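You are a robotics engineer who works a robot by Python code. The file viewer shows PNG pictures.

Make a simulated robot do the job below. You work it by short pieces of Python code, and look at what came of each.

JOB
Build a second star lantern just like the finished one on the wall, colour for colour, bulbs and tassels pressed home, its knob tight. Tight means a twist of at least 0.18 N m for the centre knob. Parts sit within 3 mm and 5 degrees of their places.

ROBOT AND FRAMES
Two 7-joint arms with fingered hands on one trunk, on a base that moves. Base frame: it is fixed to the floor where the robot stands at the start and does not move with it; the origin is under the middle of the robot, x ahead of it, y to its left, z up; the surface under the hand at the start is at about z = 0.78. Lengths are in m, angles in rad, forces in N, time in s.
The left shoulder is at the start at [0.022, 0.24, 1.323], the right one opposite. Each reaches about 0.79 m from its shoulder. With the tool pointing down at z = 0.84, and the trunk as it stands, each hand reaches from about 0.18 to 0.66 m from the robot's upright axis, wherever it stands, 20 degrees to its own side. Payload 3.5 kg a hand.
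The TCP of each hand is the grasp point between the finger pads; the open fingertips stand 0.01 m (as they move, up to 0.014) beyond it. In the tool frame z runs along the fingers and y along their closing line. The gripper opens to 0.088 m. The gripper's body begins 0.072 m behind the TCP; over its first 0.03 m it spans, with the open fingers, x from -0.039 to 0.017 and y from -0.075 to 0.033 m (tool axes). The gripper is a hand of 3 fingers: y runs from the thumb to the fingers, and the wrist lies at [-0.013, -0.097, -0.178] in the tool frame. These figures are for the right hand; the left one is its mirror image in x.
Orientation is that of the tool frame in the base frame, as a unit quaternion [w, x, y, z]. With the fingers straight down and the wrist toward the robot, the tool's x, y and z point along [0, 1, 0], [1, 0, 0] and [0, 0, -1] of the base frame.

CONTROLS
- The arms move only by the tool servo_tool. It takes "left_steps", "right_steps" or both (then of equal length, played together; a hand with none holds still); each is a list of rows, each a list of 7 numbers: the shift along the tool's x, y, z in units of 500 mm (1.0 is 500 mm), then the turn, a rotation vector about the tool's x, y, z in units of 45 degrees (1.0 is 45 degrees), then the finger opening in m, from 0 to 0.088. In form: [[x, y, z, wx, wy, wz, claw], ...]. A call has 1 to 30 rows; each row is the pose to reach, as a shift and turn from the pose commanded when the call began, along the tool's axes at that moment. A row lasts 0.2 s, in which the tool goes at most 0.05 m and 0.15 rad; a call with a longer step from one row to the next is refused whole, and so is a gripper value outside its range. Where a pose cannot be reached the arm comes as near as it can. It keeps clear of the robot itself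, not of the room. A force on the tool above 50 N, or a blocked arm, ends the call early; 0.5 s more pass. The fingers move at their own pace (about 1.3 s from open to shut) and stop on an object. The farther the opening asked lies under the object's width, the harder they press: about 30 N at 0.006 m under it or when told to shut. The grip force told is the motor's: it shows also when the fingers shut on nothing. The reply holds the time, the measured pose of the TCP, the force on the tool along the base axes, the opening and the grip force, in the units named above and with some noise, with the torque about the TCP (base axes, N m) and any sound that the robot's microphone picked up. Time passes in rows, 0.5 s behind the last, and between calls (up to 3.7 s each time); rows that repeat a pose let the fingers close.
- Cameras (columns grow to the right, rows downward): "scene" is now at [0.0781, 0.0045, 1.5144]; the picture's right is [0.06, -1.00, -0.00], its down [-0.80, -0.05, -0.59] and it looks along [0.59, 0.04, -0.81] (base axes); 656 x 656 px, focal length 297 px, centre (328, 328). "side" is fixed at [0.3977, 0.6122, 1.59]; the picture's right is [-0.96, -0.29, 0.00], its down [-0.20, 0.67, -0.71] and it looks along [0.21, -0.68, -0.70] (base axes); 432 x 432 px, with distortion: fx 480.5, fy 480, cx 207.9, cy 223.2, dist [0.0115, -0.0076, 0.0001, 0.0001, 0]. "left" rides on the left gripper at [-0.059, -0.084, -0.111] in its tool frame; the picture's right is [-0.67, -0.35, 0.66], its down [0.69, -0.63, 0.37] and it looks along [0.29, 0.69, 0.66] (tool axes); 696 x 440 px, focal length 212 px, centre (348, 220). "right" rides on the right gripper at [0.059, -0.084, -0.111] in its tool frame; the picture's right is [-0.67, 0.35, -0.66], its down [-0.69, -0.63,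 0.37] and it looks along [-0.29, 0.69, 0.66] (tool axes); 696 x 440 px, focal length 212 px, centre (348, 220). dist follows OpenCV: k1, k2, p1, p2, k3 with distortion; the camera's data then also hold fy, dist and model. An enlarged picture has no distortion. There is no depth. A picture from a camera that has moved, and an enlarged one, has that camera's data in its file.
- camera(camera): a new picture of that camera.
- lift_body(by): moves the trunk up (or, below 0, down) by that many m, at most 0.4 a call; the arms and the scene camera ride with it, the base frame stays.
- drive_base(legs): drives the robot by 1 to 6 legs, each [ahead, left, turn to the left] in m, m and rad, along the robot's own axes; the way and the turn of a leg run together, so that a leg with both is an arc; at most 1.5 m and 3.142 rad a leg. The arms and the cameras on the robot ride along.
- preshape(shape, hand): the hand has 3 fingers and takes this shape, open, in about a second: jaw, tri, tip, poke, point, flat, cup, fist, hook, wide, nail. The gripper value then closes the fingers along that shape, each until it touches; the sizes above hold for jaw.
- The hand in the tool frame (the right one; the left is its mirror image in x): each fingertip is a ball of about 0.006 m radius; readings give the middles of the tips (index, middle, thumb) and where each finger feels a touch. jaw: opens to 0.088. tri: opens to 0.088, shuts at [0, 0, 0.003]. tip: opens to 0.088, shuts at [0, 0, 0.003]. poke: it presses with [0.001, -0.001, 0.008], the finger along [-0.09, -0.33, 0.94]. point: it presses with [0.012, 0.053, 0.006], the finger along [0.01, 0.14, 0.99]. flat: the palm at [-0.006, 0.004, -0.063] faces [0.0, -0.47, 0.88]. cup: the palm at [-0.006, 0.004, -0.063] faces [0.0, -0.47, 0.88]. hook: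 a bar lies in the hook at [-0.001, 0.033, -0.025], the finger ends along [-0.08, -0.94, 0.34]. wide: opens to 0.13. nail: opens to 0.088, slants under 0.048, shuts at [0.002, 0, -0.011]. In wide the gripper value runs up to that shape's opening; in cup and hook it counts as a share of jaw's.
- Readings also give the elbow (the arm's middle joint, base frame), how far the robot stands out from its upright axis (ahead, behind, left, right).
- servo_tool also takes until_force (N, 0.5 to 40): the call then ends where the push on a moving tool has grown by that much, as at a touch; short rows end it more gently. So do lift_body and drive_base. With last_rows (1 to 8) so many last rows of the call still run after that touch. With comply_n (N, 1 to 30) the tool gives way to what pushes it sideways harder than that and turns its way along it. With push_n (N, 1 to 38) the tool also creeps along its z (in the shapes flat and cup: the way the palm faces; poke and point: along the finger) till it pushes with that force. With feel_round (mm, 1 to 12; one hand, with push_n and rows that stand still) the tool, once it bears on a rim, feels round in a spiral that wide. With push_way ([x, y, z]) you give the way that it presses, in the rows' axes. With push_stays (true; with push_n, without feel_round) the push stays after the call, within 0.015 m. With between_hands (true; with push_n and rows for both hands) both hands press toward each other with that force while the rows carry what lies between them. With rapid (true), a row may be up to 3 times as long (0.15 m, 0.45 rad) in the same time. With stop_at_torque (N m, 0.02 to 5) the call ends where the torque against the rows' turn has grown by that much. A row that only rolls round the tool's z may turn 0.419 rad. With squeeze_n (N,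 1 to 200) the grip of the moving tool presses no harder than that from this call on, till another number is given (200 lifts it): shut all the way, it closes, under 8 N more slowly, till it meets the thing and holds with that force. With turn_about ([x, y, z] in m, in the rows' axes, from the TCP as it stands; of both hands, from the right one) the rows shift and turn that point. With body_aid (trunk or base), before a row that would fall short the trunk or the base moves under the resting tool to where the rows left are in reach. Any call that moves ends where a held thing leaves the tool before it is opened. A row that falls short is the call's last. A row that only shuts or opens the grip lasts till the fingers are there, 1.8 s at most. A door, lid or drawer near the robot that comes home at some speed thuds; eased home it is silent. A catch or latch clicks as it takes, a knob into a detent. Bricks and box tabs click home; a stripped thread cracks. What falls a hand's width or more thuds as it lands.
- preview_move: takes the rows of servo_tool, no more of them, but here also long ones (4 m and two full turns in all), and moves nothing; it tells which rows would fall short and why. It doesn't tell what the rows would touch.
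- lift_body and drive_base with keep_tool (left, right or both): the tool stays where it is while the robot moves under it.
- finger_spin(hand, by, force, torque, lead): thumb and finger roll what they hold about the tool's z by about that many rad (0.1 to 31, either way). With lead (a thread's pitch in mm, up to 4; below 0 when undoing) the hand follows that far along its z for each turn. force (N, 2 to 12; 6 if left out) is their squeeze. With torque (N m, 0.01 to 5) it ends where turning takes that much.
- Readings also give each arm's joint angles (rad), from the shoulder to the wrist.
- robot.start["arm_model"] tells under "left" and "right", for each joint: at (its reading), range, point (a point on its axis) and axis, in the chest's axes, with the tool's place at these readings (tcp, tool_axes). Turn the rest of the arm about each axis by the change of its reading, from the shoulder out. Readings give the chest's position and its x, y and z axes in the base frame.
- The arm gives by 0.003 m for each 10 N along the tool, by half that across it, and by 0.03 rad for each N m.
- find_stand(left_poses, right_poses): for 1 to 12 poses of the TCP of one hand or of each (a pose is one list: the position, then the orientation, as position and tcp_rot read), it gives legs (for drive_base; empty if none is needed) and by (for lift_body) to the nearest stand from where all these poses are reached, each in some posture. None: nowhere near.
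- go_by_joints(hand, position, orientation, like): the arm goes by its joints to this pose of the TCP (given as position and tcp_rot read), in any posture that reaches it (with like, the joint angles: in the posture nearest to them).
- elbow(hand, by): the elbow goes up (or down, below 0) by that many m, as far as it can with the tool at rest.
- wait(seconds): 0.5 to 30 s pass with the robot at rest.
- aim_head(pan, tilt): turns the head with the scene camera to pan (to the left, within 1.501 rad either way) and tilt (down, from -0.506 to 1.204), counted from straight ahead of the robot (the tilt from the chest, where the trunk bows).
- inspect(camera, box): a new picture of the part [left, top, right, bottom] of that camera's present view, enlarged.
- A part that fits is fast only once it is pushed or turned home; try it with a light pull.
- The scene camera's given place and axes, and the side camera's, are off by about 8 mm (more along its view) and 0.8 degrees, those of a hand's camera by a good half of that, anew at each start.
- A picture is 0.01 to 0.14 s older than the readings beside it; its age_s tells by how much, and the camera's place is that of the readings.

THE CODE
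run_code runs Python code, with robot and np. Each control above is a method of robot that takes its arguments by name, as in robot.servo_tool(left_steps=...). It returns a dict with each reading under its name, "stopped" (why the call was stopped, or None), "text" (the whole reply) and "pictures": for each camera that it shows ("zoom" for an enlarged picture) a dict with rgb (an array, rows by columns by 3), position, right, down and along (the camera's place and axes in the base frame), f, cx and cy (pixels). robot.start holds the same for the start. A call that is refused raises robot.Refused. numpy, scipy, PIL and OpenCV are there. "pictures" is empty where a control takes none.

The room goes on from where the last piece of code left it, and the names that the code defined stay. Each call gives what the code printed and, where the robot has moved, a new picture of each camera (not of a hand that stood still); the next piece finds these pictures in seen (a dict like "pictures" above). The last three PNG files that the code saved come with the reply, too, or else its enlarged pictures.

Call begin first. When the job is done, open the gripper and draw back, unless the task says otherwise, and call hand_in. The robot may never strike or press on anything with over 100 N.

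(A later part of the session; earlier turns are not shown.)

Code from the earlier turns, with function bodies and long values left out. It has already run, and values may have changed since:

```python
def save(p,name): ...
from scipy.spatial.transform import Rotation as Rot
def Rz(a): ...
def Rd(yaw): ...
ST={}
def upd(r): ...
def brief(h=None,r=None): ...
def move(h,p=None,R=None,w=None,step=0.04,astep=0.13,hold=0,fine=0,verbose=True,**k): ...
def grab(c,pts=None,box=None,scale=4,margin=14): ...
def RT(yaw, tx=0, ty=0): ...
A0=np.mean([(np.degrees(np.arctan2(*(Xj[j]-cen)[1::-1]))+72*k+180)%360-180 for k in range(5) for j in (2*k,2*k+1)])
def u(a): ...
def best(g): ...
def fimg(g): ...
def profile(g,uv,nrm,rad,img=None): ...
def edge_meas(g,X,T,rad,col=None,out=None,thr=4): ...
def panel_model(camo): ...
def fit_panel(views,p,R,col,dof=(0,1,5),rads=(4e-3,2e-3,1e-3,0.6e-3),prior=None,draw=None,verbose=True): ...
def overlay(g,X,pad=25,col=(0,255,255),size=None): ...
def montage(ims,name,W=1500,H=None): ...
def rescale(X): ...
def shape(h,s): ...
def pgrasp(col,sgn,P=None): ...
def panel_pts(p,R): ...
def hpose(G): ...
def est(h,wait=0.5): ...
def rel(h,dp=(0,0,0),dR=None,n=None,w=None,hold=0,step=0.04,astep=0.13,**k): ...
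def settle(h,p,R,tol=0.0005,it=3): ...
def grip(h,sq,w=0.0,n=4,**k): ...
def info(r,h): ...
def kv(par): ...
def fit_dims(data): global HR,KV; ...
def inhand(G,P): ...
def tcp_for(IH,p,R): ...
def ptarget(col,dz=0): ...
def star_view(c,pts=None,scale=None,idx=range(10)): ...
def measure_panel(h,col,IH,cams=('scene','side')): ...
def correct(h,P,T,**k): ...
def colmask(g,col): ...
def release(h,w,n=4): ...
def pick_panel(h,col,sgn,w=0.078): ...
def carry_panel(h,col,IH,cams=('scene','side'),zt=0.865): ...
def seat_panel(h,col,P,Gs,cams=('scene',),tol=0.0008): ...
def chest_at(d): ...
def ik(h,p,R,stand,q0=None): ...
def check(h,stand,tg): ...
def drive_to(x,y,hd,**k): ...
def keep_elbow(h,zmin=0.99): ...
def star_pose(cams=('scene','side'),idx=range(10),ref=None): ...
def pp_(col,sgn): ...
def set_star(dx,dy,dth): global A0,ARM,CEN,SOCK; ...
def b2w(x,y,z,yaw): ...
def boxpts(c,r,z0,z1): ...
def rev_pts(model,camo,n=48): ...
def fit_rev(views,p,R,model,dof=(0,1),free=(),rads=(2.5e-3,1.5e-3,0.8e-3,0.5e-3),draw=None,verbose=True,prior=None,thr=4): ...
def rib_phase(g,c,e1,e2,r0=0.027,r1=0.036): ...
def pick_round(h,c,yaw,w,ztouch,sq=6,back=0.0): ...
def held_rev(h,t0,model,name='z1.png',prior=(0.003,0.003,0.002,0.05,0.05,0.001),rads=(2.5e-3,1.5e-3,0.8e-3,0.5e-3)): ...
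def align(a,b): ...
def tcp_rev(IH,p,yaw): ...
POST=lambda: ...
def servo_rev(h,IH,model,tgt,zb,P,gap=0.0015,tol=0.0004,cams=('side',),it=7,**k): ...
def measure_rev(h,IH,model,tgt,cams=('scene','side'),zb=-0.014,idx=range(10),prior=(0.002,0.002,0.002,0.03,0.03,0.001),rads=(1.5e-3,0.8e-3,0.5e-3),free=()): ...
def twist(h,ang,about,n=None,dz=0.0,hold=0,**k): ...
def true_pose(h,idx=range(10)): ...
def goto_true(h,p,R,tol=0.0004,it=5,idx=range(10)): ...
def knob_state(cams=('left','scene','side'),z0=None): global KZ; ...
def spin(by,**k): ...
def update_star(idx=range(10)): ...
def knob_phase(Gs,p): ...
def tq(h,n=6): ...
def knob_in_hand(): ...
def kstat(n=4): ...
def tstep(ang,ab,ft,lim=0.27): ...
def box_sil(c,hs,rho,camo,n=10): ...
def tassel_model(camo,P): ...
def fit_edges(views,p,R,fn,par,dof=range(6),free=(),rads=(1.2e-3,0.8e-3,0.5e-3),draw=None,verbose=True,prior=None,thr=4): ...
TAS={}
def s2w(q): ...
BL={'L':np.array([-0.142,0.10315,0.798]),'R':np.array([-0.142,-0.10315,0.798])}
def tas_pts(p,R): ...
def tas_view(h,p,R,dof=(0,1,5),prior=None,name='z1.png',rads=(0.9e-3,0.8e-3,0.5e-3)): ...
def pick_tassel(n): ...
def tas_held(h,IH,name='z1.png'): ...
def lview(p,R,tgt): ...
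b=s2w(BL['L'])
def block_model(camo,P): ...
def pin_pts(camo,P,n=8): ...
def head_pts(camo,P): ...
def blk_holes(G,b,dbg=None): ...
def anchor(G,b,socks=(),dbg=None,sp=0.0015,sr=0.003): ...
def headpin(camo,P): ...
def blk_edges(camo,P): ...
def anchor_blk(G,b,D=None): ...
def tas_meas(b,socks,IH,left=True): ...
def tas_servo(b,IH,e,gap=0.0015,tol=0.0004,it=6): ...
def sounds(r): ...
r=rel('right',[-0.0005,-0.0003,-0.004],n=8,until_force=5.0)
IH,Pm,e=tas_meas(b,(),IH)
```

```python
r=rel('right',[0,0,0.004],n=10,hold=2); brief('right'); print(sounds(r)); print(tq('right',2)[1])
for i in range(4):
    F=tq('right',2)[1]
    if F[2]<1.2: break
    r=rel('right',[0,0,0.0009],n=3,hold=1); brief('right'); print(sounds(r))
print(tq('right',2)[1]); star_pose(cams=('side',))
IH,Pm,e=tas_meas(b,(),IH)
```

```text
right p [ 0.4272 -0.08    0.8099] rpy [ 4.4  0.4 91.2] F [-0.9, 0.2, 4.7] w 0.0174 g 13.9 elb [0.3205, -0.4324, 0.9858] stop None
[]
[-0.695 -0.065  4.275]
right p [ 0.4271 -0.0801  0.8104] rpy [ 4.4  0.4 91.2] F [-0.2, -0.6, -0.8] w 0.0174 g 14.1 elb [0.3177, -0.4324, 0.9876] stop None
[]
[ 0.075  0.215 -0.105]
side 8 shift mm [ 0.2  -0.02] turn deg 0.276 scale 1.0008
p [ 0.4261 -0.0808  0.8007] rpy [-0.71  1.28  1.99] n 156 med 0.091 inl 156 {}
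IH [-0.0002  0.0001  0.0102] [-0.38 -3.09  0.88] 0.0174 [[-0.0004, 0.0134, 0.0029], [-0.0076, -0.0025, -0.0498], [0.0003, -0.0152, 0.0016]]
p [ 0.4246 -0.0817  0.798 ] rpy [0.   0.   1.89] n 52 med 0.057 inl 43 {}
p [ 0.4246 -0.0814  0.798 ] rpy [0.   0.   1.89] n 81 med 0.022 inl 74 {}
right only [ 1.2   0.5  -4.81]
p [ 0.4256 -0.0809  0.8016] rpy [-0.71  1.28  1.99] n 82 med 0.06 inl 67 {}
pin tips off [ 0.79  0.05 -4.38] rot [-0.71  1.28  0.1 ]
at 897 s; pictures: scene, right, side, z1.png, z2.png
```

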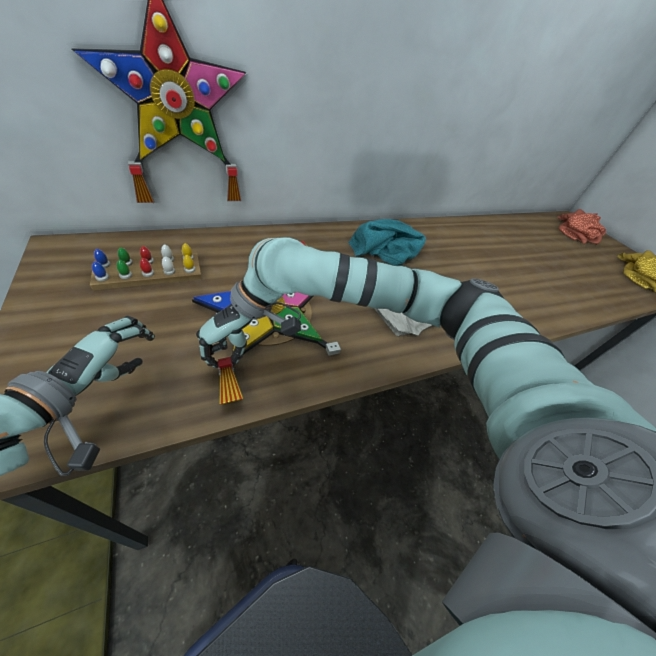

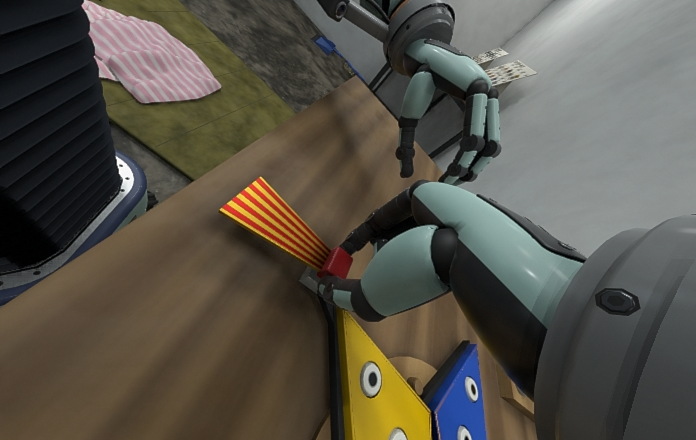

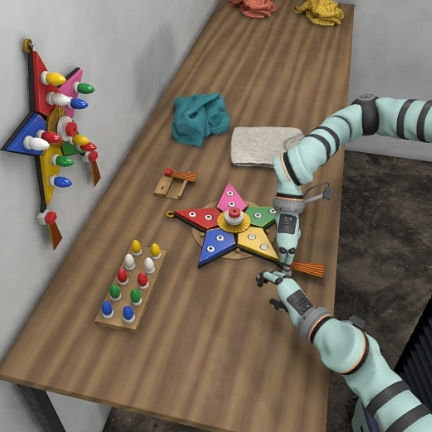

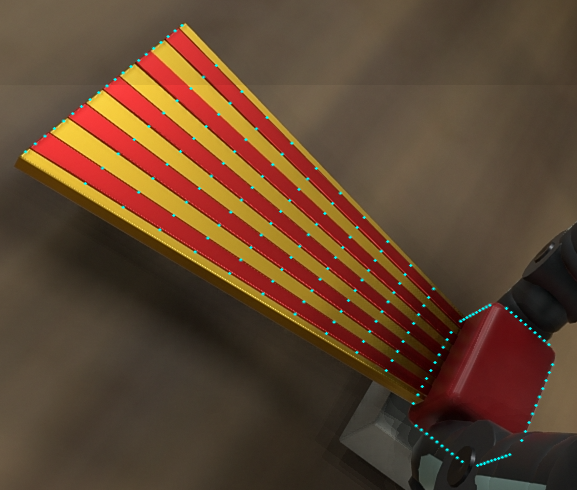

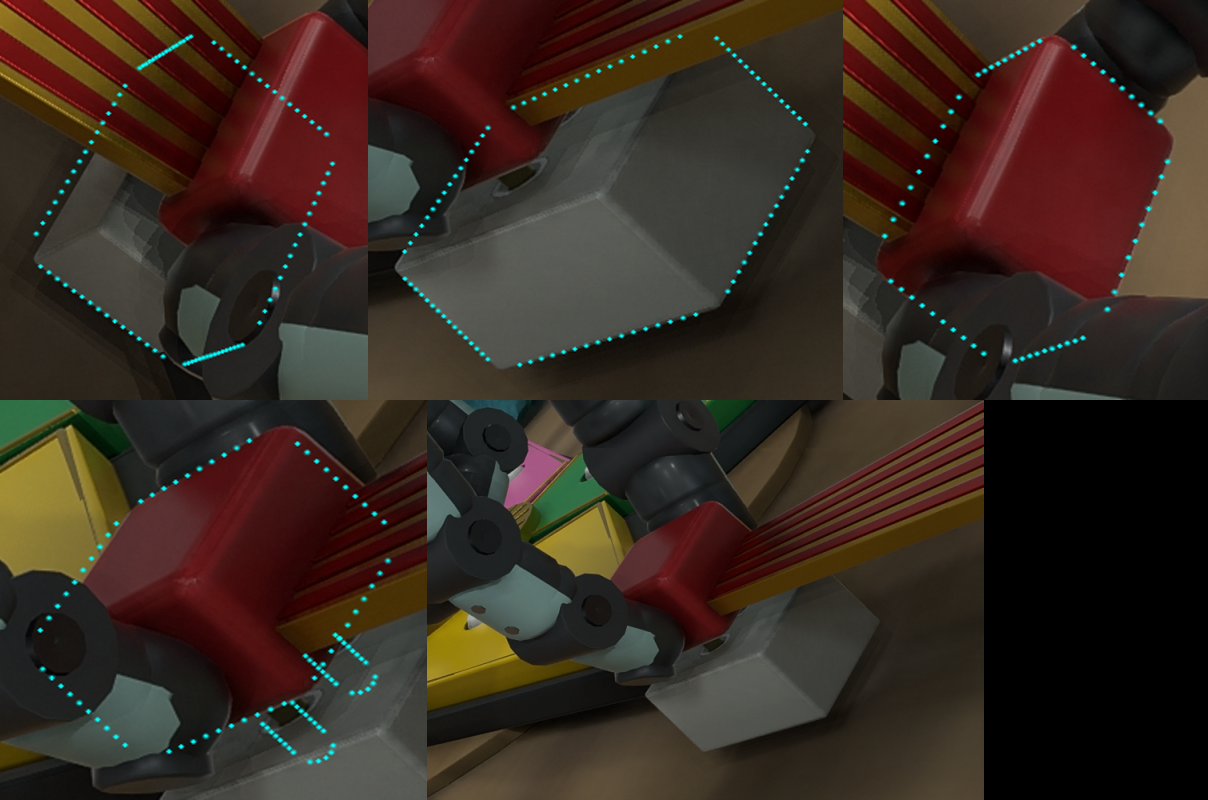

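```python
release('right',0.036); upd(robot.wait(seconds=0.5))
r=rel('right',[0,0,0.03],n=6,hold=1,until_force=3); brief('right')
upd(robot.wait(seconds=0.5))
G,P=tas_view('right',b+[0,0,0.0035],Rz(A0),dof=range(6),prior=(0.002,)*3+(0.05,)*3,rads=(1.5e-3,0.8e-3,0.5e-3))
GL=best(grab('left',boxpts(b,0.018,0.785,0.82),scale=6,margin=6)); save(GL,'z2.png')
update_star()
```

```text
open 0.0359 [-0.3, -0.5, 0.3]
right p [ 0.4274 -0.0813  0.8412] rpy [ 4.4  0.4 91.2] F [-0.3, 0.0, -0.8] w 0.0362 g 0.0 elb [0.3226, -0.4364, 1.005] stop None
p [ 0.4255 -0.0808  0.8013] rpy [-0.92  1.31  2.06] n 169 med 0.093 inl 160 {}
8 shift mm [ 0.18 -0.1 ] turn deg 0.236
[ 0.5702 -0.1796  0.802 ] 2.1285248541621917
at 902 s; pictures: scene, right, side, z1.png, z2.png
```

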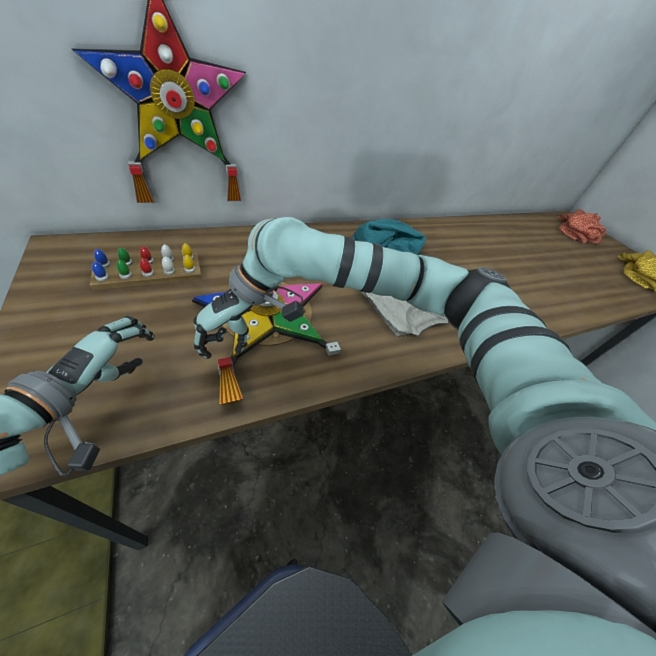

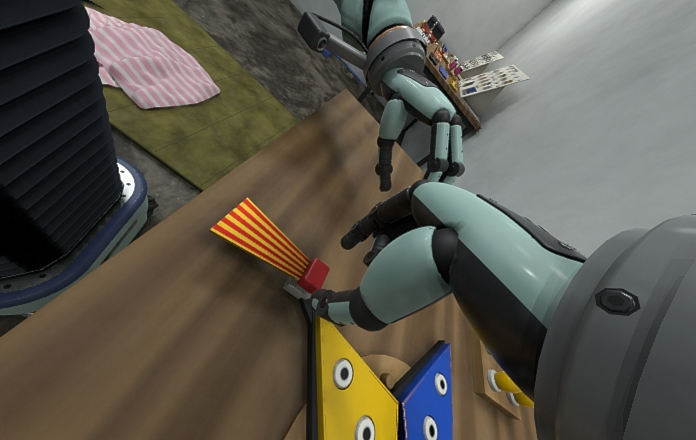

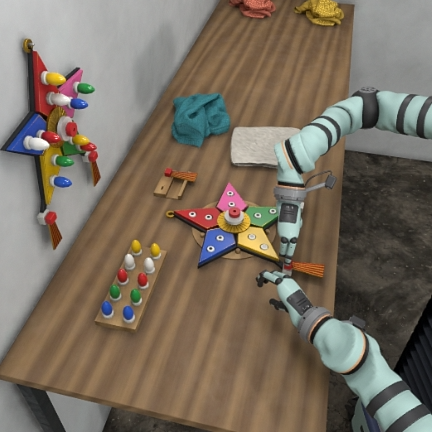

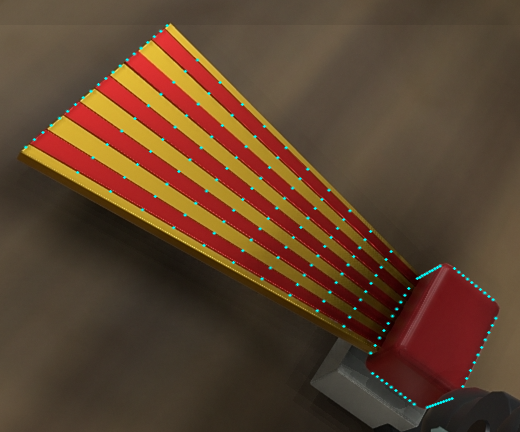

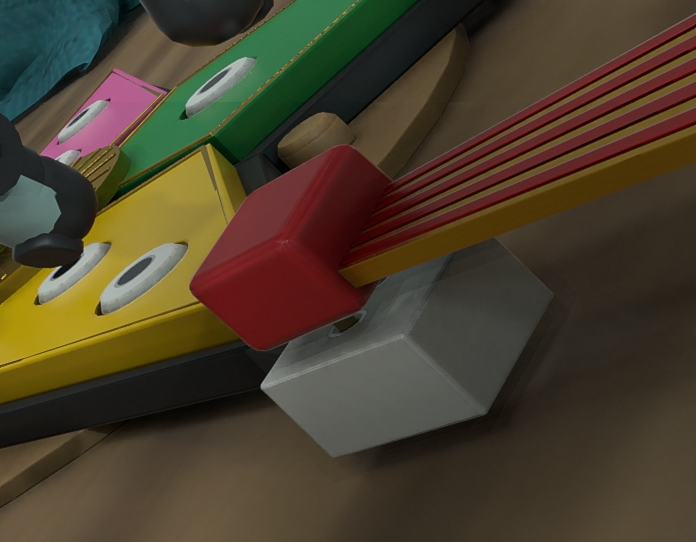

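```python
move('left',[0.41,0.08,0.90],RT(-30,-25,0),step=0.025); move('left',[0.35,0.10,0.93],Rd(-22),step=0.025)
move('right',[0.43,-0.10,0.89],Rd(91),step=0.025); move('right',[0.527,-0.37,0.89],Rd(81),step=0.03); keep_elbow('right',0.99)
drive_to(0.05,-0.16,32)
p,R,_=TAS['B']; check('right',tuple(ST['robot x, y, heading'][:2])+(np.degrees(ST['robot x, y, heading'][2]),-0.165),{'B':(p+[0,0,0.0105],Rd(93.3))})
brief('right')
```

```text
move err 0.0016 0.004 left p [0.4099 0.0789 0.8988] rpy [  0.2 -25.2 -30. ] F [-1.2, 0.0, -0.2] w 0.0303 g 0.1 elb [0.0882, 0.391, 1.0371] stop None
move err 0.0015 0.007 left p [0.3489 0.1006 0.9291] rpy [ -0.4   0.  -21.9] F [0.1, 0.7, 0.6] w 0.0303 g 0.2 elb [0.096, 0.3838, 1.1307] stop None
move err 0.0034 0.004 right p [ 0.4277 -0.0975  0.8905] rpy [-0.1  0.  90.8] F [0.0, -0.4, -0.8] w 0.0362 g 0.0 elb [0.3191, -0.4562, 1.0358] stop None
move err 0.0045 0.009 right p [ 0.5295 -0.3738  0.89  ] rpy [ 0.5 -0.2 80.9] F [-0.7, -0.9, -0.9] w 0.0362 g 0.0 elb [0.2451, -0.5346, 1.0786] stop None
None [0.051, -0.1634, 0.559] []
stand (0.051, -0.1634, np.float64(32.02834074781302), -0.165)
   B err 0.0000 [ 0.81  1.16 -0.3   0.83  2.34 -1.76 -0.9 ] elb [ 0.52 -0.45  1.  ]
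right p [ 0.7256 -0.3055  0.8908] rpy [ 0.5 -0.2 92.2] F [0.6, -0.2, 0.4] w 0.0362 g 0.1 elb [0.4778, -0.5223, 1.0796] stop None
at 911 s; pictures: scene, right, left, side
```

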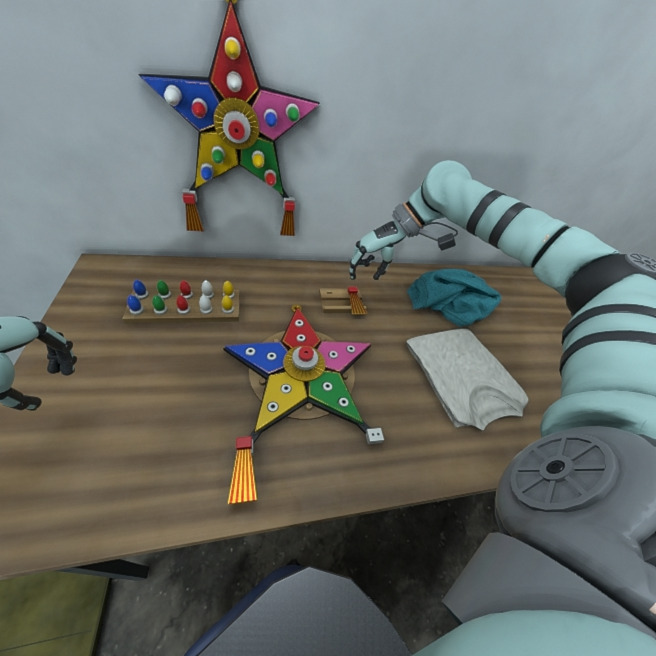

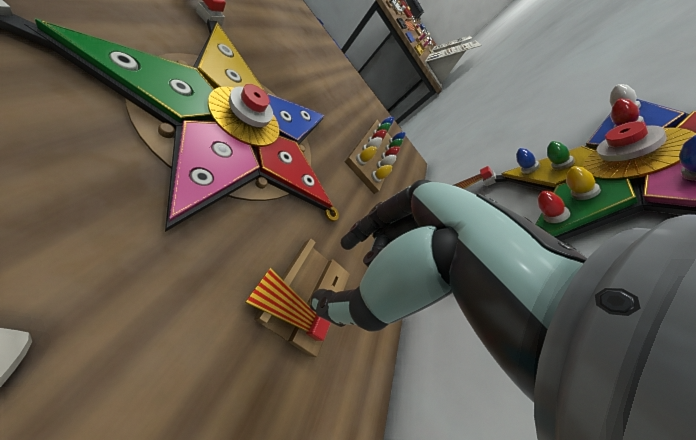

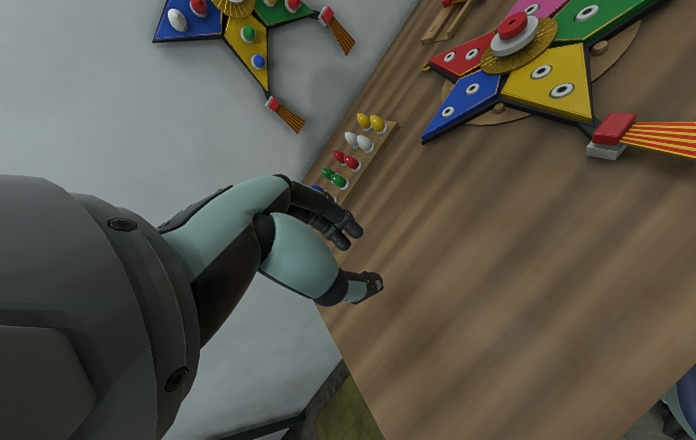

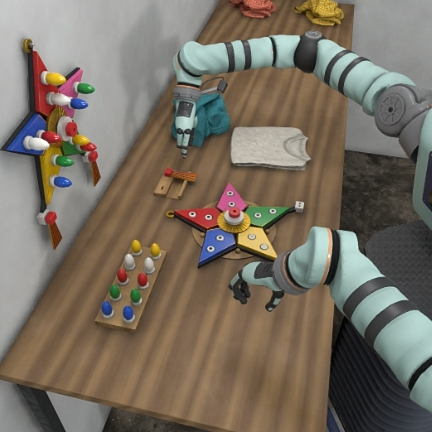

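```python
G,P=pick_tassel('B')
grip('right',13); upd(robot.wait(seconds=0.5))
G,P=tas_view('right',P[0],P[1],dof=range(6),prior=(0.002,)*3+(0.05,)*3); IH=inhand(G,P)
for i in range(4):
    r=rel('right',[0,0,0.0035],n=2,hold=2); brief('right')
    IH,G,P=tas_held('right',IH,'z2.png')
    if Rot.from_matrix(P[1]).as_euler('xyz',degrees=True)[1]<-7: break
```

```text
move err 0.0021 0.004 right p [ 0.7838 -0.3111  0.8355] rpy [ 0.   0.1 93.1] F [0.0, 0.3, 0.2] w 0.0362 g 0.0 elb [0.5172, -0.4598, 1.0253] stop None
settle right [ 0.9 -0.2 -0. ] 0.0068
None
p [ 0.783  -0.3108  0.792 ] rpy [0.   0.   3.17] n 151 med 0.085 inl 146 {}
off [-0.9301  0.171  -1.5879]
p [ 0.7837 -0.3104  0.792 ] rpy [0.  0.  3.2] n 171 med 0.119 inl 163 {}
off [ 0.7152  0.5776 -0.924 ]
p [ 0.7834 -0.31    0.792 ] rpy [0.   0.   3.28] n 171 med 0.104 inl 164 {}
off [ 0.0019 -0.3887  0.064 ]
grip 0.0165 7.9 [[0.0009, 0.0133, 0.0027], [-0.0066, -0.0025, -0.0473], [-0.0002, -0.0174, 0.0019]] [0.0, -0.8, 1.1] ['right_touch: [[0.0015, 0.0098, 0.0035], -, [0.0001, -0.0117, 0.003]]', 'stops so far: 1']
p [ 0.7829 -0.3105  0.7916] rpy [0.72 0.02 4.28] n 158 med 0.097 inl 151 {}
in hand [ 0.0006 -0.0008  0.011 ]
grip 0.0158 13.0 [[0.0001, 0.0126, 0.0033], [-0.0072, -0.002, -0.0484], [0.0006, -0.0157, 0.0017]] [-0.4, 0.2, 1.0] ['right_touch: [[-0.0003, 0.0099, 0.0044], -, [0.0011, -0.0116, 0.002]]', 'stops so far: 1']
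p [ 0.7829 -0.31    0.7916] rpy [ 0.73 -0.28  1.87] n 155 med 0.08 inl 149 {}
right p [ 0.783  -0.3107  0.8071] rpy [-0.1 -0.1 93.3] F [0.7, -0.2, 0.3] w 0.0159 g 13.7 elb [0.5152, -0.4564, 1.012] stop None
p [ 0.7828 -0.3111  0.7965] rpy [ 0.47 -0.71  2.29] n 157 med 0.077 inl 156 {}
IH [ 0.0003 -0.0003  0.0109] [ 0.32 -0.54 -1.  ] 0.0159 [[0.0001, 0.0126, 0.0033], [-0.0072, -0.002, -0.0484], [0.0006, -0.0157, 0.0017]]
right p [ 0.7844 -0.3098  0.8103] rpy [-0.1 -0.1 93.3] F [-0.5, -0.7, 0.9] w 0.0159 g 13.3 elb [0.5151, -0.4579, 1.0162] stop None
p [ 0.7837 -0.3103  0.7992] rpy [ 0.58 -0.78  2.27] n 158 med 0.081 inl 156 {}
IH [ 0.0003 -0.0003  0.0109] [ 0.44 -0.67 -1.06] 0.0159 [[0.0001, 0.0126, 0.0033], [-0.0072, -0.002, -0.0484], [0.0006, -0.0157, 0.0017]]
right p [ 0.7823 -0.3104  0.8135] rpy [-0.1 -0.1 93.3] F [0.6, -0.8, 0.4] w 0.0159 g 12.8 elb [0.5142, -0.4594, 1.0165] stop None
p [ 0.7826 -0.3109  0.8018] rpy [ 0.53 -0.78  2.26] n 158 med 0.082 inl 157 {}
IH [ 0.0003 -0.0003  0.0109] [ 0.41 -0.66 -1.04] 0.0159 [[0.0001, 0.0126, 0.0033], [-0.0072, -0.002, -0.0484], [0.0006, -0.0157, 0.0017]]
right p [ 0.783  -0.3101  0.8152] rpy [-0.1 -0.1 93.3] F [0.3, -0.2, -0.1] w 0.0157 g 12.8 elb [0.5164, -0.4609, 1.0169] stop None
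p [ 0.7834 -0.3108  0.8043] rpy [ 0.2  -1.2   4.87] n 158 med 0.084 inl 156 {}
IH [-0.0005 -0.0003  0.0109] [ 0.05 -1.06  1.58] 0.0157 [[0.0001, 0.0126, 0.0033], [-0.0072, -0.002, -0.0484], [-0.0008, -0.0154, 0.0021]]
at 929 s; pictures: scene, right, side, z1.png, z2.png
```

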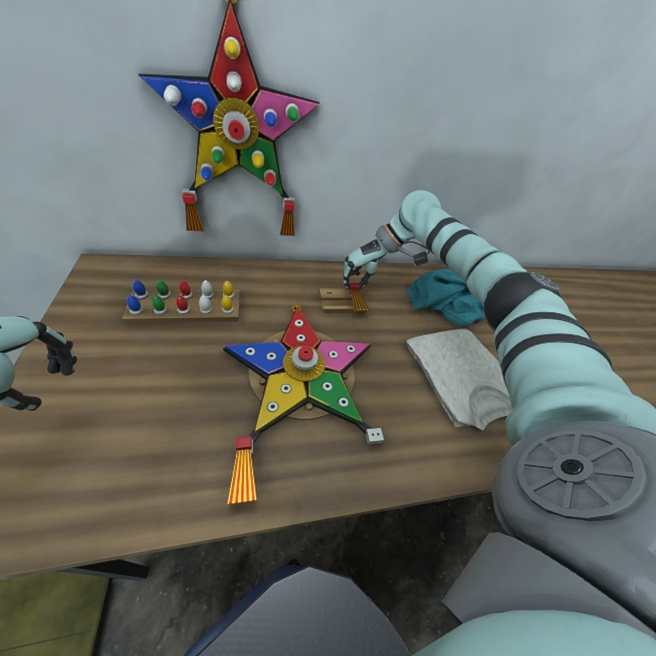

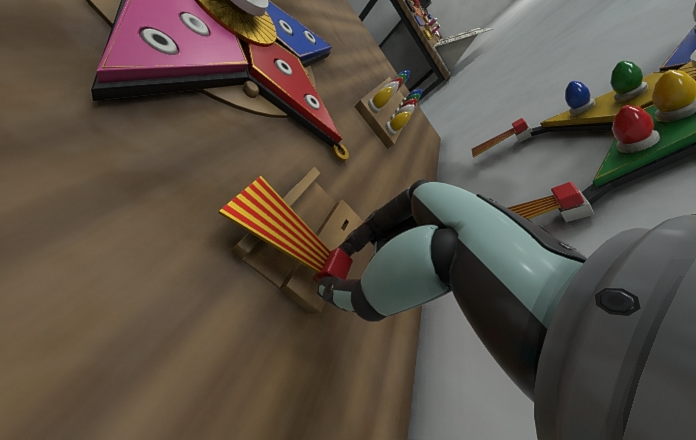

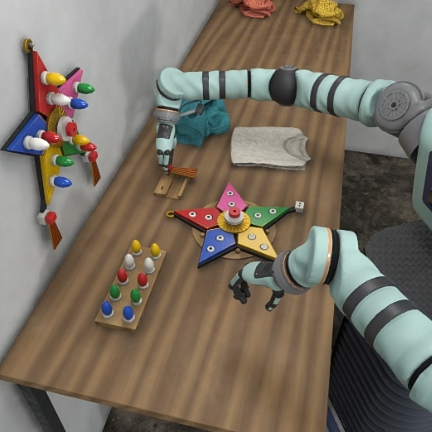

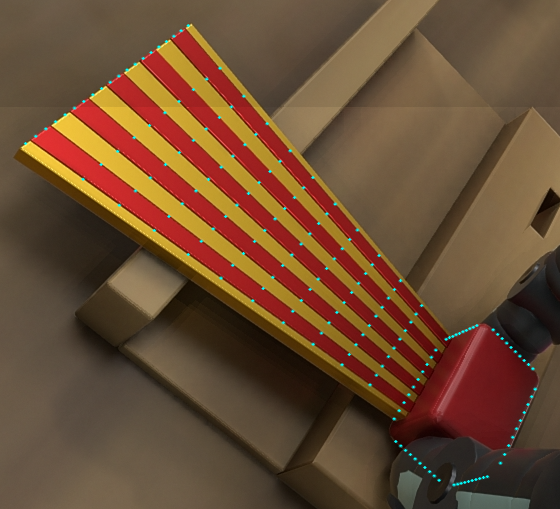

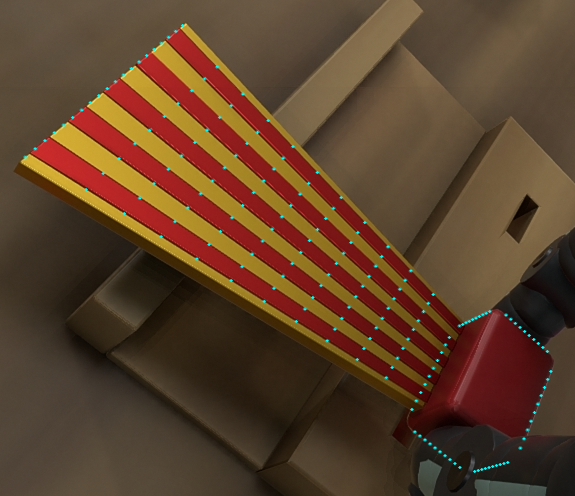

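```python
r=rel('right',[0,0,0.05],n=6,hold=1); r=rel('right',[-0.06,0.03,0.02],n=5,hold=1); brief('right')
IH,G,P=tas_held('right',IH)
b=s2w(BL['R']); T=tcp_for(IH,b,Rz(A0))
for st in [(-0.1,-0.1,20),(-0.1,-0.2,10),(-0.08,-0.25,10),(-0.1,-0.28,20)]:
    check('right',st+(-0.165,),{'R':T,'up':(T[0]+[0,0,0.06],T[1])}); check('left',st+(-0.165,),{'v':([0.45,-0.15,0.86],RT(-35,-40,0))})
```

```text
right p [ 0.7231 -0.2793  0.8875] rpy [-0.1 -0.1 93.3] F [0.3, 0.1, 0.5] w 0.0158 g 13.0 elb [0.4848, -0.5141, 1.0665] stop None
p [ 0.7228 -0.2798  0.8761] rpy [ 0.57 -1.32  2.21] n 158 med 0.086 inl 155 {}
IH [ 0.0002 -0.0003  0.0109] [ 0.45 -1.18 -1.06] 0.0158 [[0.0001, 0.0126, 0.0033], [-0.0072, -0.002, -0.0484], [0.0013, -0.0165, 0.0021]]
stand (-0.1, -0.1, 20, -0.165)
   R err 0.0000 [ 0.34  1.4  -0.25  1.8   2.3  -1.33 -0.69] elb [ 0.22 -0.55  1.02]
   up err 0.0000 [ 0.34  1.41 -0.06  1.84  2.39 -1.51 -0.52] elb [ 0.22 -0.55  1.03]
stand (-0.1, -0.1, 20, -0.165)
   v err 0.0000 [ 1.72  0.27 -1.7   1.56  2.68  0.81 -1.39] elb [0.21 0.21 1.05]
stand (-0.1, -0.2, 10, -0.165)
   R err 0.0000 [ 0.91  0.97 -0.63  1.7   2.04 -1.47 -0.34] elb [ 0.26 -0.59  0.96]
   up err 0.0000 [ 1.01  1.04 -0.61  1.75  2.16 -1.55 -0.23] elb [ 0.27 -0.59  0.99]
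stand (-0.1, -0.2, 10, -0.165)
   v err 0.0000 [ 0.63  0.21 -0.45  1.89  0.67 -0.88  0.22] elb [0.08 0.11 0.81]
stand (-0.08, -0.25, 10, -0.165)
   R err 0.0000 [ 0.96  0.9  -0.7   1.77  1.93 -1.43 -0.21] elb [ 0.29 -0.61  0.95]
   up err 0.0000 [ 1.07  0.96 -0.68  1.82  2.05 -1.5  -0.1 ] elb [ 0.3  -0.62  0.99]
stand (-0.08, -0.25, 10, -0.165)
   v err 0.0000 [ 0.53  0.29 -0.35  1.99  0.83 -0.92  0.11] elb [0.07 0.08 0.8 ]
stand (-0.1, -0.28, 20, -0.165)
   R err 0.0000 [ 0.83  1.05 -0.6   1.83  1.92 -1.35 -0.18] elb [ 0.3  -0.63  0.96]
   up err 0.0000 [ 0.94  1.12 -0.58  1.88  2.04 -1.43 -0.08] elb [ 0.32 -0.63  1.  ]
stand (-0.1, -0.28, 20, -0.165)
   v err 0.0000 [ 0.75  0.28 -0.49  1.74  0.98 -0.8  -0.02] elb [0.05 0.07 0.83]
at 933 s; pictures: scene, right, side, z1.png
```

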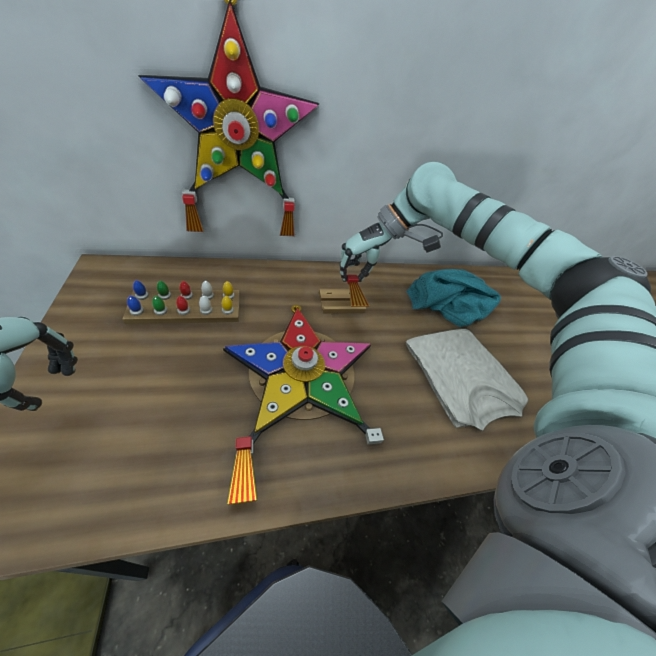

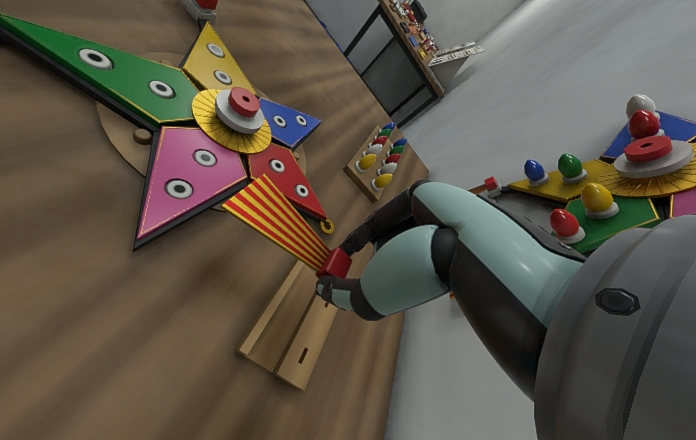

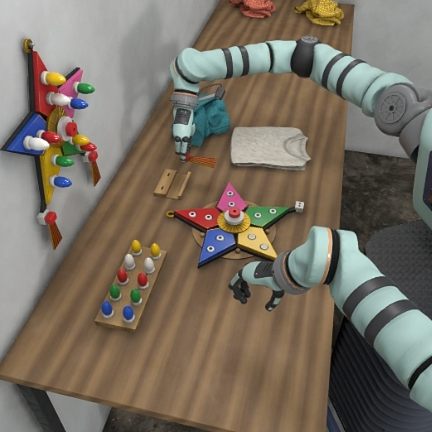

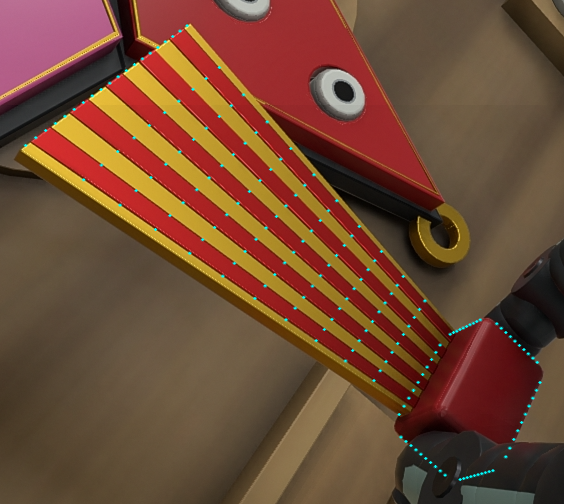

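```python
drive_to(-0.1,-0.22,15); brief('right'); brief('left')
IH,G,P=tas_held('right',IH)
tp,tR=tcp_for(IH,b,Rz(A0))
move('right',[0.44,-0.33,0.88],tR,step=0.02); keep_elbow('right',0.98)
move('right',tp+[0,0,0.035],tR,step=0.015,hold=2); keep_elbow('right',0.98)
move('left',[0.42,-0.11,0.90],RT(-35,-30,0),step=0.02)
move('left',[0.45,-0.15,0.862],RT(-35,-42,0),step=0.02,hold=2)
IH,Pm,e=tas_meas(b,(),IH)
```

```text
None [-0.1044, -0.2206, 0.253] []
right p [ 0.5067 -0.5313  0.8872] rpy [-0.2 -0.3 75.9] F [-0.1, -0.2, 0.0] w 0.0158 g 13.5 elb [0.2113, -0.6834, 1.0697] stop None
left p [ 0.3739 -0.0679  0.9297] rpy [ -0.3  -0.1 -28.2] F [1.3, -0.1, -0.1] w 0.0303 g 0.1 elb [0.1519, 0.2415, 1.1348] stop None
p [ 0.5076 -0.5321  0.8756] rpy [  0.49  -1.79 -13.86] n 163 med 0.094 inl 156 {}
IH [-0.0003 -0.0003  0.0109] [ 0.41 -1.57  0.32] 0.0157 [[0.0001, 0.0126, 0.0033], [-0.0072, -0.002, -0.0484], [0.001, -0.0157, 0.0022]]
move err 0.0018 0.006 right p [ 0.4401 -0.3292  0.8784] rpy [ 1.5  0.1 91.9] F [-0.5, 0.1, -0.7] w 0.0158 g 13.2 elb [0.2647, -0.6384, 1.0318] stop None
move err 0.0029 0.006 right p [ 0.4319 -0.2882  0.8468] rpy [ 1.5  0.1 91.8] F [-0.5, 0.6, -0.9] w 0.0158 g 12.9 elb [0.2787, -0.6115, 1.0038] stop None
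move err 0.0025 0.005 left p [ 0.4196 -0.1077  0.8991] rpy [  0.1 -30.1 -35.3] F [-0.2, -0.7, -0.5] w 0.0303 g 0.1 elb [0.137, 0.2507, 1.0184] stop None
move err 0.0028 0.006 left p [ 0.4487 -0.1524  0.8612] rpy [ -0.2 -42.  -34.5] F [0.2, 0.4, 0.4] w 0.0303 g 0.0 elb [0.1287, 0.2009, 0.9216] stop None
p [ 0.4321 -0.2889  0.836 ] rpy [-0.71  0.06  1.63] n 154 med 0.083 inl 152 {}
IH [-0.0003 -0.0003  0.0109] [-0.04 -1.78  0.13] 0.0157 [[0.0001, 0.0126, 0.0033], [-0.0072, -0.002, -0.0484], [0.0001, -0.0161, 0.0021]]
p [ 0.4317 -0.2877  0.798 ] rpy [0.   0.   2.13] n 88 med 0.039 inl 87 {}
p [ 0.4302 -0.2871  0.798 ] rpy [0.   0.   2.13] n 94 med 0.043 inl 93 {}
right only [ 0.24 -1.69 30.52]
p [ 0.4321 -0.2895  0.836 ] rpy [-0.71  0.06  1.63] n 108 med 0.062 inl 92 {}
pin tips off [-0.03 -1.71 30.02] rot [-0.71  0.06 -0.5 ]
at 944 s; pictures: scene, right, left, side, z1.png, z2.png
```

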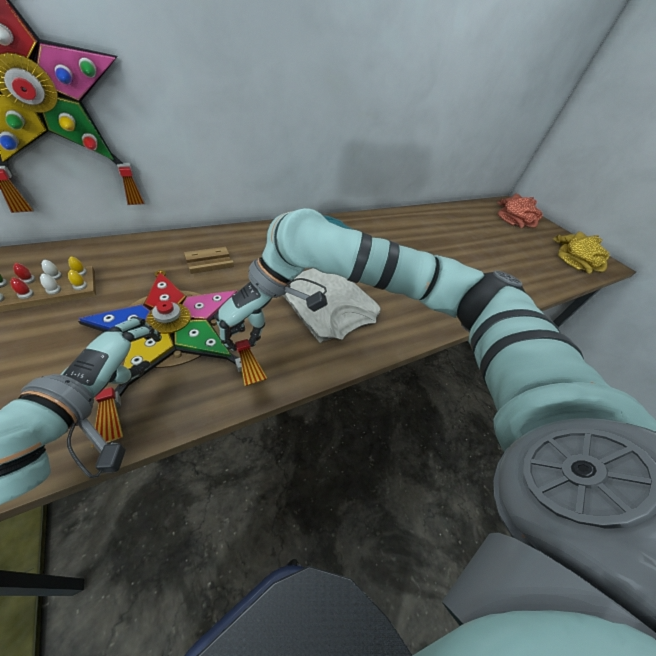

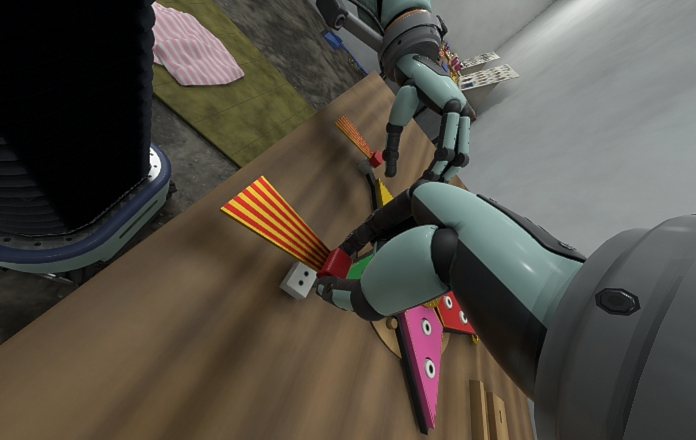

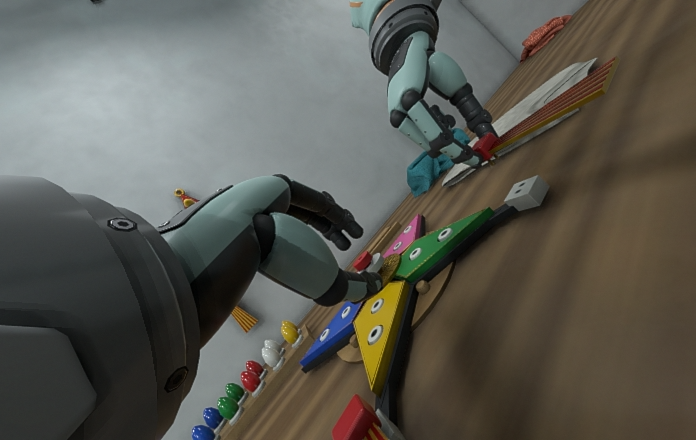

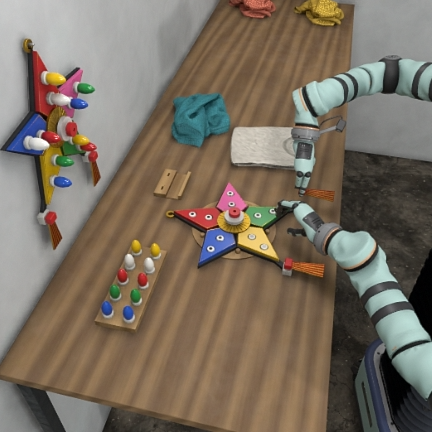

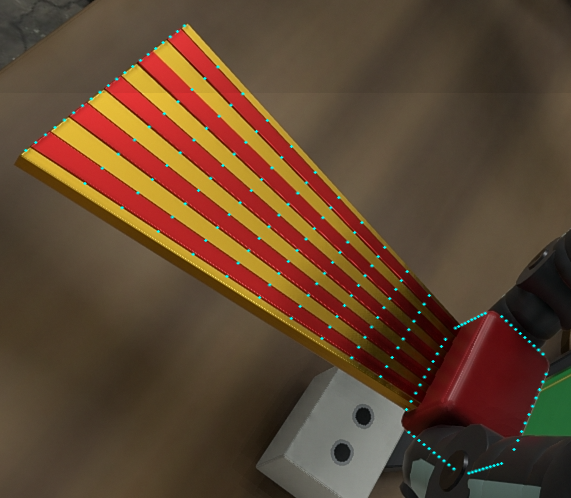

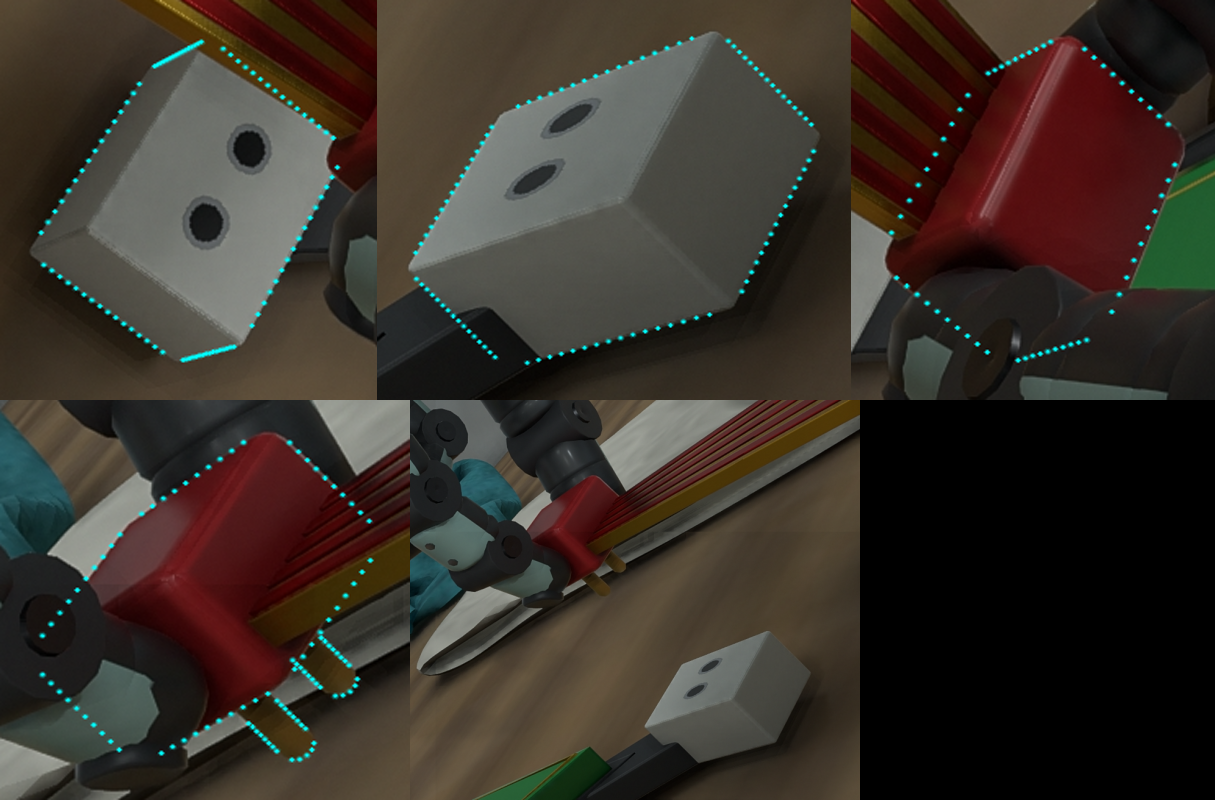

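```python
r=correct('right',Pm,(b+[0,0,0.0135],Rz(A0)),step=0.006)
IH,Pm,e=tas_meas(b,(),IH)
IH,e,ok=tas_servo(b,IH,e); print(ok)
if ok:
    r=rel('right',[-0.5*e[0],-0.5*e[1],-0.005],n=8,until_force=3.0); brief('right'); print(sounds(r))
    IH,Pm,e=tas_meas(b,(),IH); print(tq('right',3))
```

```text
p [ 0.4322 -0.2872  0.8096] rpy [ 0.46 -0.3   1.99] n 155 med 0.088 inl 151 {}
IH [-0.0003 -0.0003  0.011 ] [ 0.12 -1.86  0.02] 0.0157 [[0.0001, 0.0126, 0.0033], [-0.0072, -0.002, -0.0484], [0.0001, -0.0161, 0.0021]]
p [ 0.4323 -0.2879  0.798 ] rpy [0.   0.   2.13] n 63 med 0.01 inl 58 {}
p [ 0.4302 -0.287   0.798 ] rpy [0.   0.   2.13] n 92 med 0.038 inl 91 {}
right only [-0.23  0.46  4.08]
p [ 0.4315 -0.2878  0.8102] rpy [ 0.46 -0.3   1.99] n 106 med 0.086 inl 93 {}
pin tips off [-0.6   0.18  4.2 ] rot [ 0.46 -0.3  -0.14]
p [ 0.4321 -0.2877  0.8071] rpy [ 0.5  -0.25  2.02] n 151 med 0.082 inl 148 {}
IH [-0.0003 -0.0002  0.0111] [ 0.18 -1.89  0.04] 0.0157 [[0.0001, 0.0126, 0.0033], [-0.0072, -0.002, -0.0484], [0.0001, -0.0161, 0.0021]]
p [ 0.432  -0.2878  0.798 ] rpy [0.   0.   2.13] n 58 med 0.02 inl 48 {}
p [ 0.4302 -0.2871  0.798 ] rpy [0.   0.   2.13] n 92 med 0.039 inl 90 {}
right only [-0.08 -0.19  1.63]
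p [ 0.4316 -0.2887  0.8082] rpy [ 0.5  -0.25  2.02] n 112 med 0.067 inl 94 {}
pin tips off [-0.53 -0.74  2.17] rot [ 0.5  -0.25 -0.11]
p [ 0.4322 -0.2882  0.8077] rpy [-0.51  0.17  2.24] n 156 med 0.091 inl 145 {}
IH [-0.0004 -0.0008  0.0105] [-0.84 -1.47  0.25] 0.0157 [[0.0001, 0.0126, 0.0033], [-0.0072, -0.002, -0.0484], [0.0001, -0.0161, 0.0021]]
p [ 0.4319 -0.2878  0.798 ] rpy [0.   0.   2.13] n 54 med 0.015 inl 46 {}
p [ 0.4302 -0.2871  0.798 ] rpy [0.   0.   2.13] n 93 med 0.037 inl 88 {}
right only [ 0.02 -0.85  2.19]
p [ 0.4316 -0.2887  0.8081] rpy [-0.51  0.17  2.24] n 107 med 0.082 inl 88 {}
pin tips off [-0.5  -0.88  2.08] rot [-0.51  0.17  0.11]
p [ 0.4327 -0.2872  0.8093] rpy [-0.52  0.08  2.22] n 157 med 0.098 inl 145 {}
IH [-0.0004 -0.0008  0.0105] [-0.85 -1.49  0.25] 0.0157 [[0.0001, 0.0126, 0.0033], [-0.0072, -0.002, -0.0484], [0.0001, -0.0161, 0.0021]]
p [ 0.4322 -0.2872  0.798 ] rpy [0.   0.   2.13] n 61 med 0.031 inl 55 {}
p [ 0.4302 -0.2871  0.798 ] rpy [0.   0.   2.13] n 92 med 0.025 inl 89 {}
right only [ 0.26 -0.47  3.77]
p [ 0.4322 -0.2876  0.8085] rpy [-0.52  0.08  2.22] n 104 med 0.101 inl 86 {}
pin tips off [0.03 0.23 2.55] rot [-0.52  0.08  0.09]
p [ 0.4321 -0.2882  0.8061] rpy [ 0.4  -0.28  2.02] n 153 med 0.089 inl 149 {}
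IH [-0.0003 -0.0003  0.0111] [ 0.07 -1.86  0.07] 0.0157 [[0.0001, 0.0126, 0.0033], [-0.0072, -0.002, -0.0484], [0.0001, -0.0161, 0.0021]]
p [ 0.4316 -0.2877  0.798 ] rpy [0.   0.   2.13] n 54 med 0.025 inl 50 {}
p [ 0.4302 -0.2872  0.798 ] rpy [0.   0.   2.13] n 94 med 0.03 inl 89 {}
right only [ 0.32 -0.77  0.61]
p [ 0.4319 -0.2893  0.8072] rpy [ 0.4  -0.28  2.02] n 107 med 0.066 inl 90 {}
pin tips off [-0.13 -1.33  1.16] rot [ 0.4  -0.28 -0.11]
p [ 0.4327 -0.2876  0.8069] rpy [-0.32  1.49  1.96] n 156 med 0.098 inl 146 {}
IH [-0.0001 -0.0007  0.0105] [-0.65 -0.1   0.01] 0.0158 [[0.0001, 0.0126, 0.0033], [-0.0072, -0.002, -0.0484], [0.0001, -0.0161, 0.0021]]
p [ 0.4321 -0.2873  0.798 ] rpy [0.   0.   2.13] n 50 med 0.022 inl 46 {}
p [ 0.4303 -0.2872  0.798 ] rpy [0.   0.   2.13] n 93 med 0.032 inl 87 {}
right only [ 0.13 -0.72  1.37]
p [ 0.4321 -0.2881  0.8065] rpy [-0.32  1.49  1.96] n 107 med 0.098 inl 83 {}
pin tips off [-0.18 -0.27  0.48] rot [-0.32  1.49 -0.17]
p [ 0.4334 -0.2877  0.8074] rpy [-0.46  0.22  1.92] n 155 med 0.097 inl 145 {}
IH [-0.0003 -0.0008  0.0105] [-0.79 -1.36 -0.02] 0.0158 [[0.0001, 0.0126, 0.0033], [-0.0072, -0.002, -0.0484], [0.0001, -0.0161, 0.0021]]
p [ 0.4321 -0.2873  0.798 ] rpy [0.   0.   2.13] n 53 med 0.02 inl 52 {}
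p [ 0.4303 -0.2872  0.798 ] rpy [0.   0.   2.13] n 92 med 0.021 inl 82 {}
right only [ 1.07 -0.78  1.85]
p [ 0.4329 -0.2881  0.807 ] rpy [-0.46  0.22  1.92] n 106 med 0.097 inl 82 {}
pin tips off [ 0.74 -0.28  1.  ] rot [-0.46  0.22 -0.21]
False
at 953 s; pictures: scene, right, side, z1.png, z2.png
```

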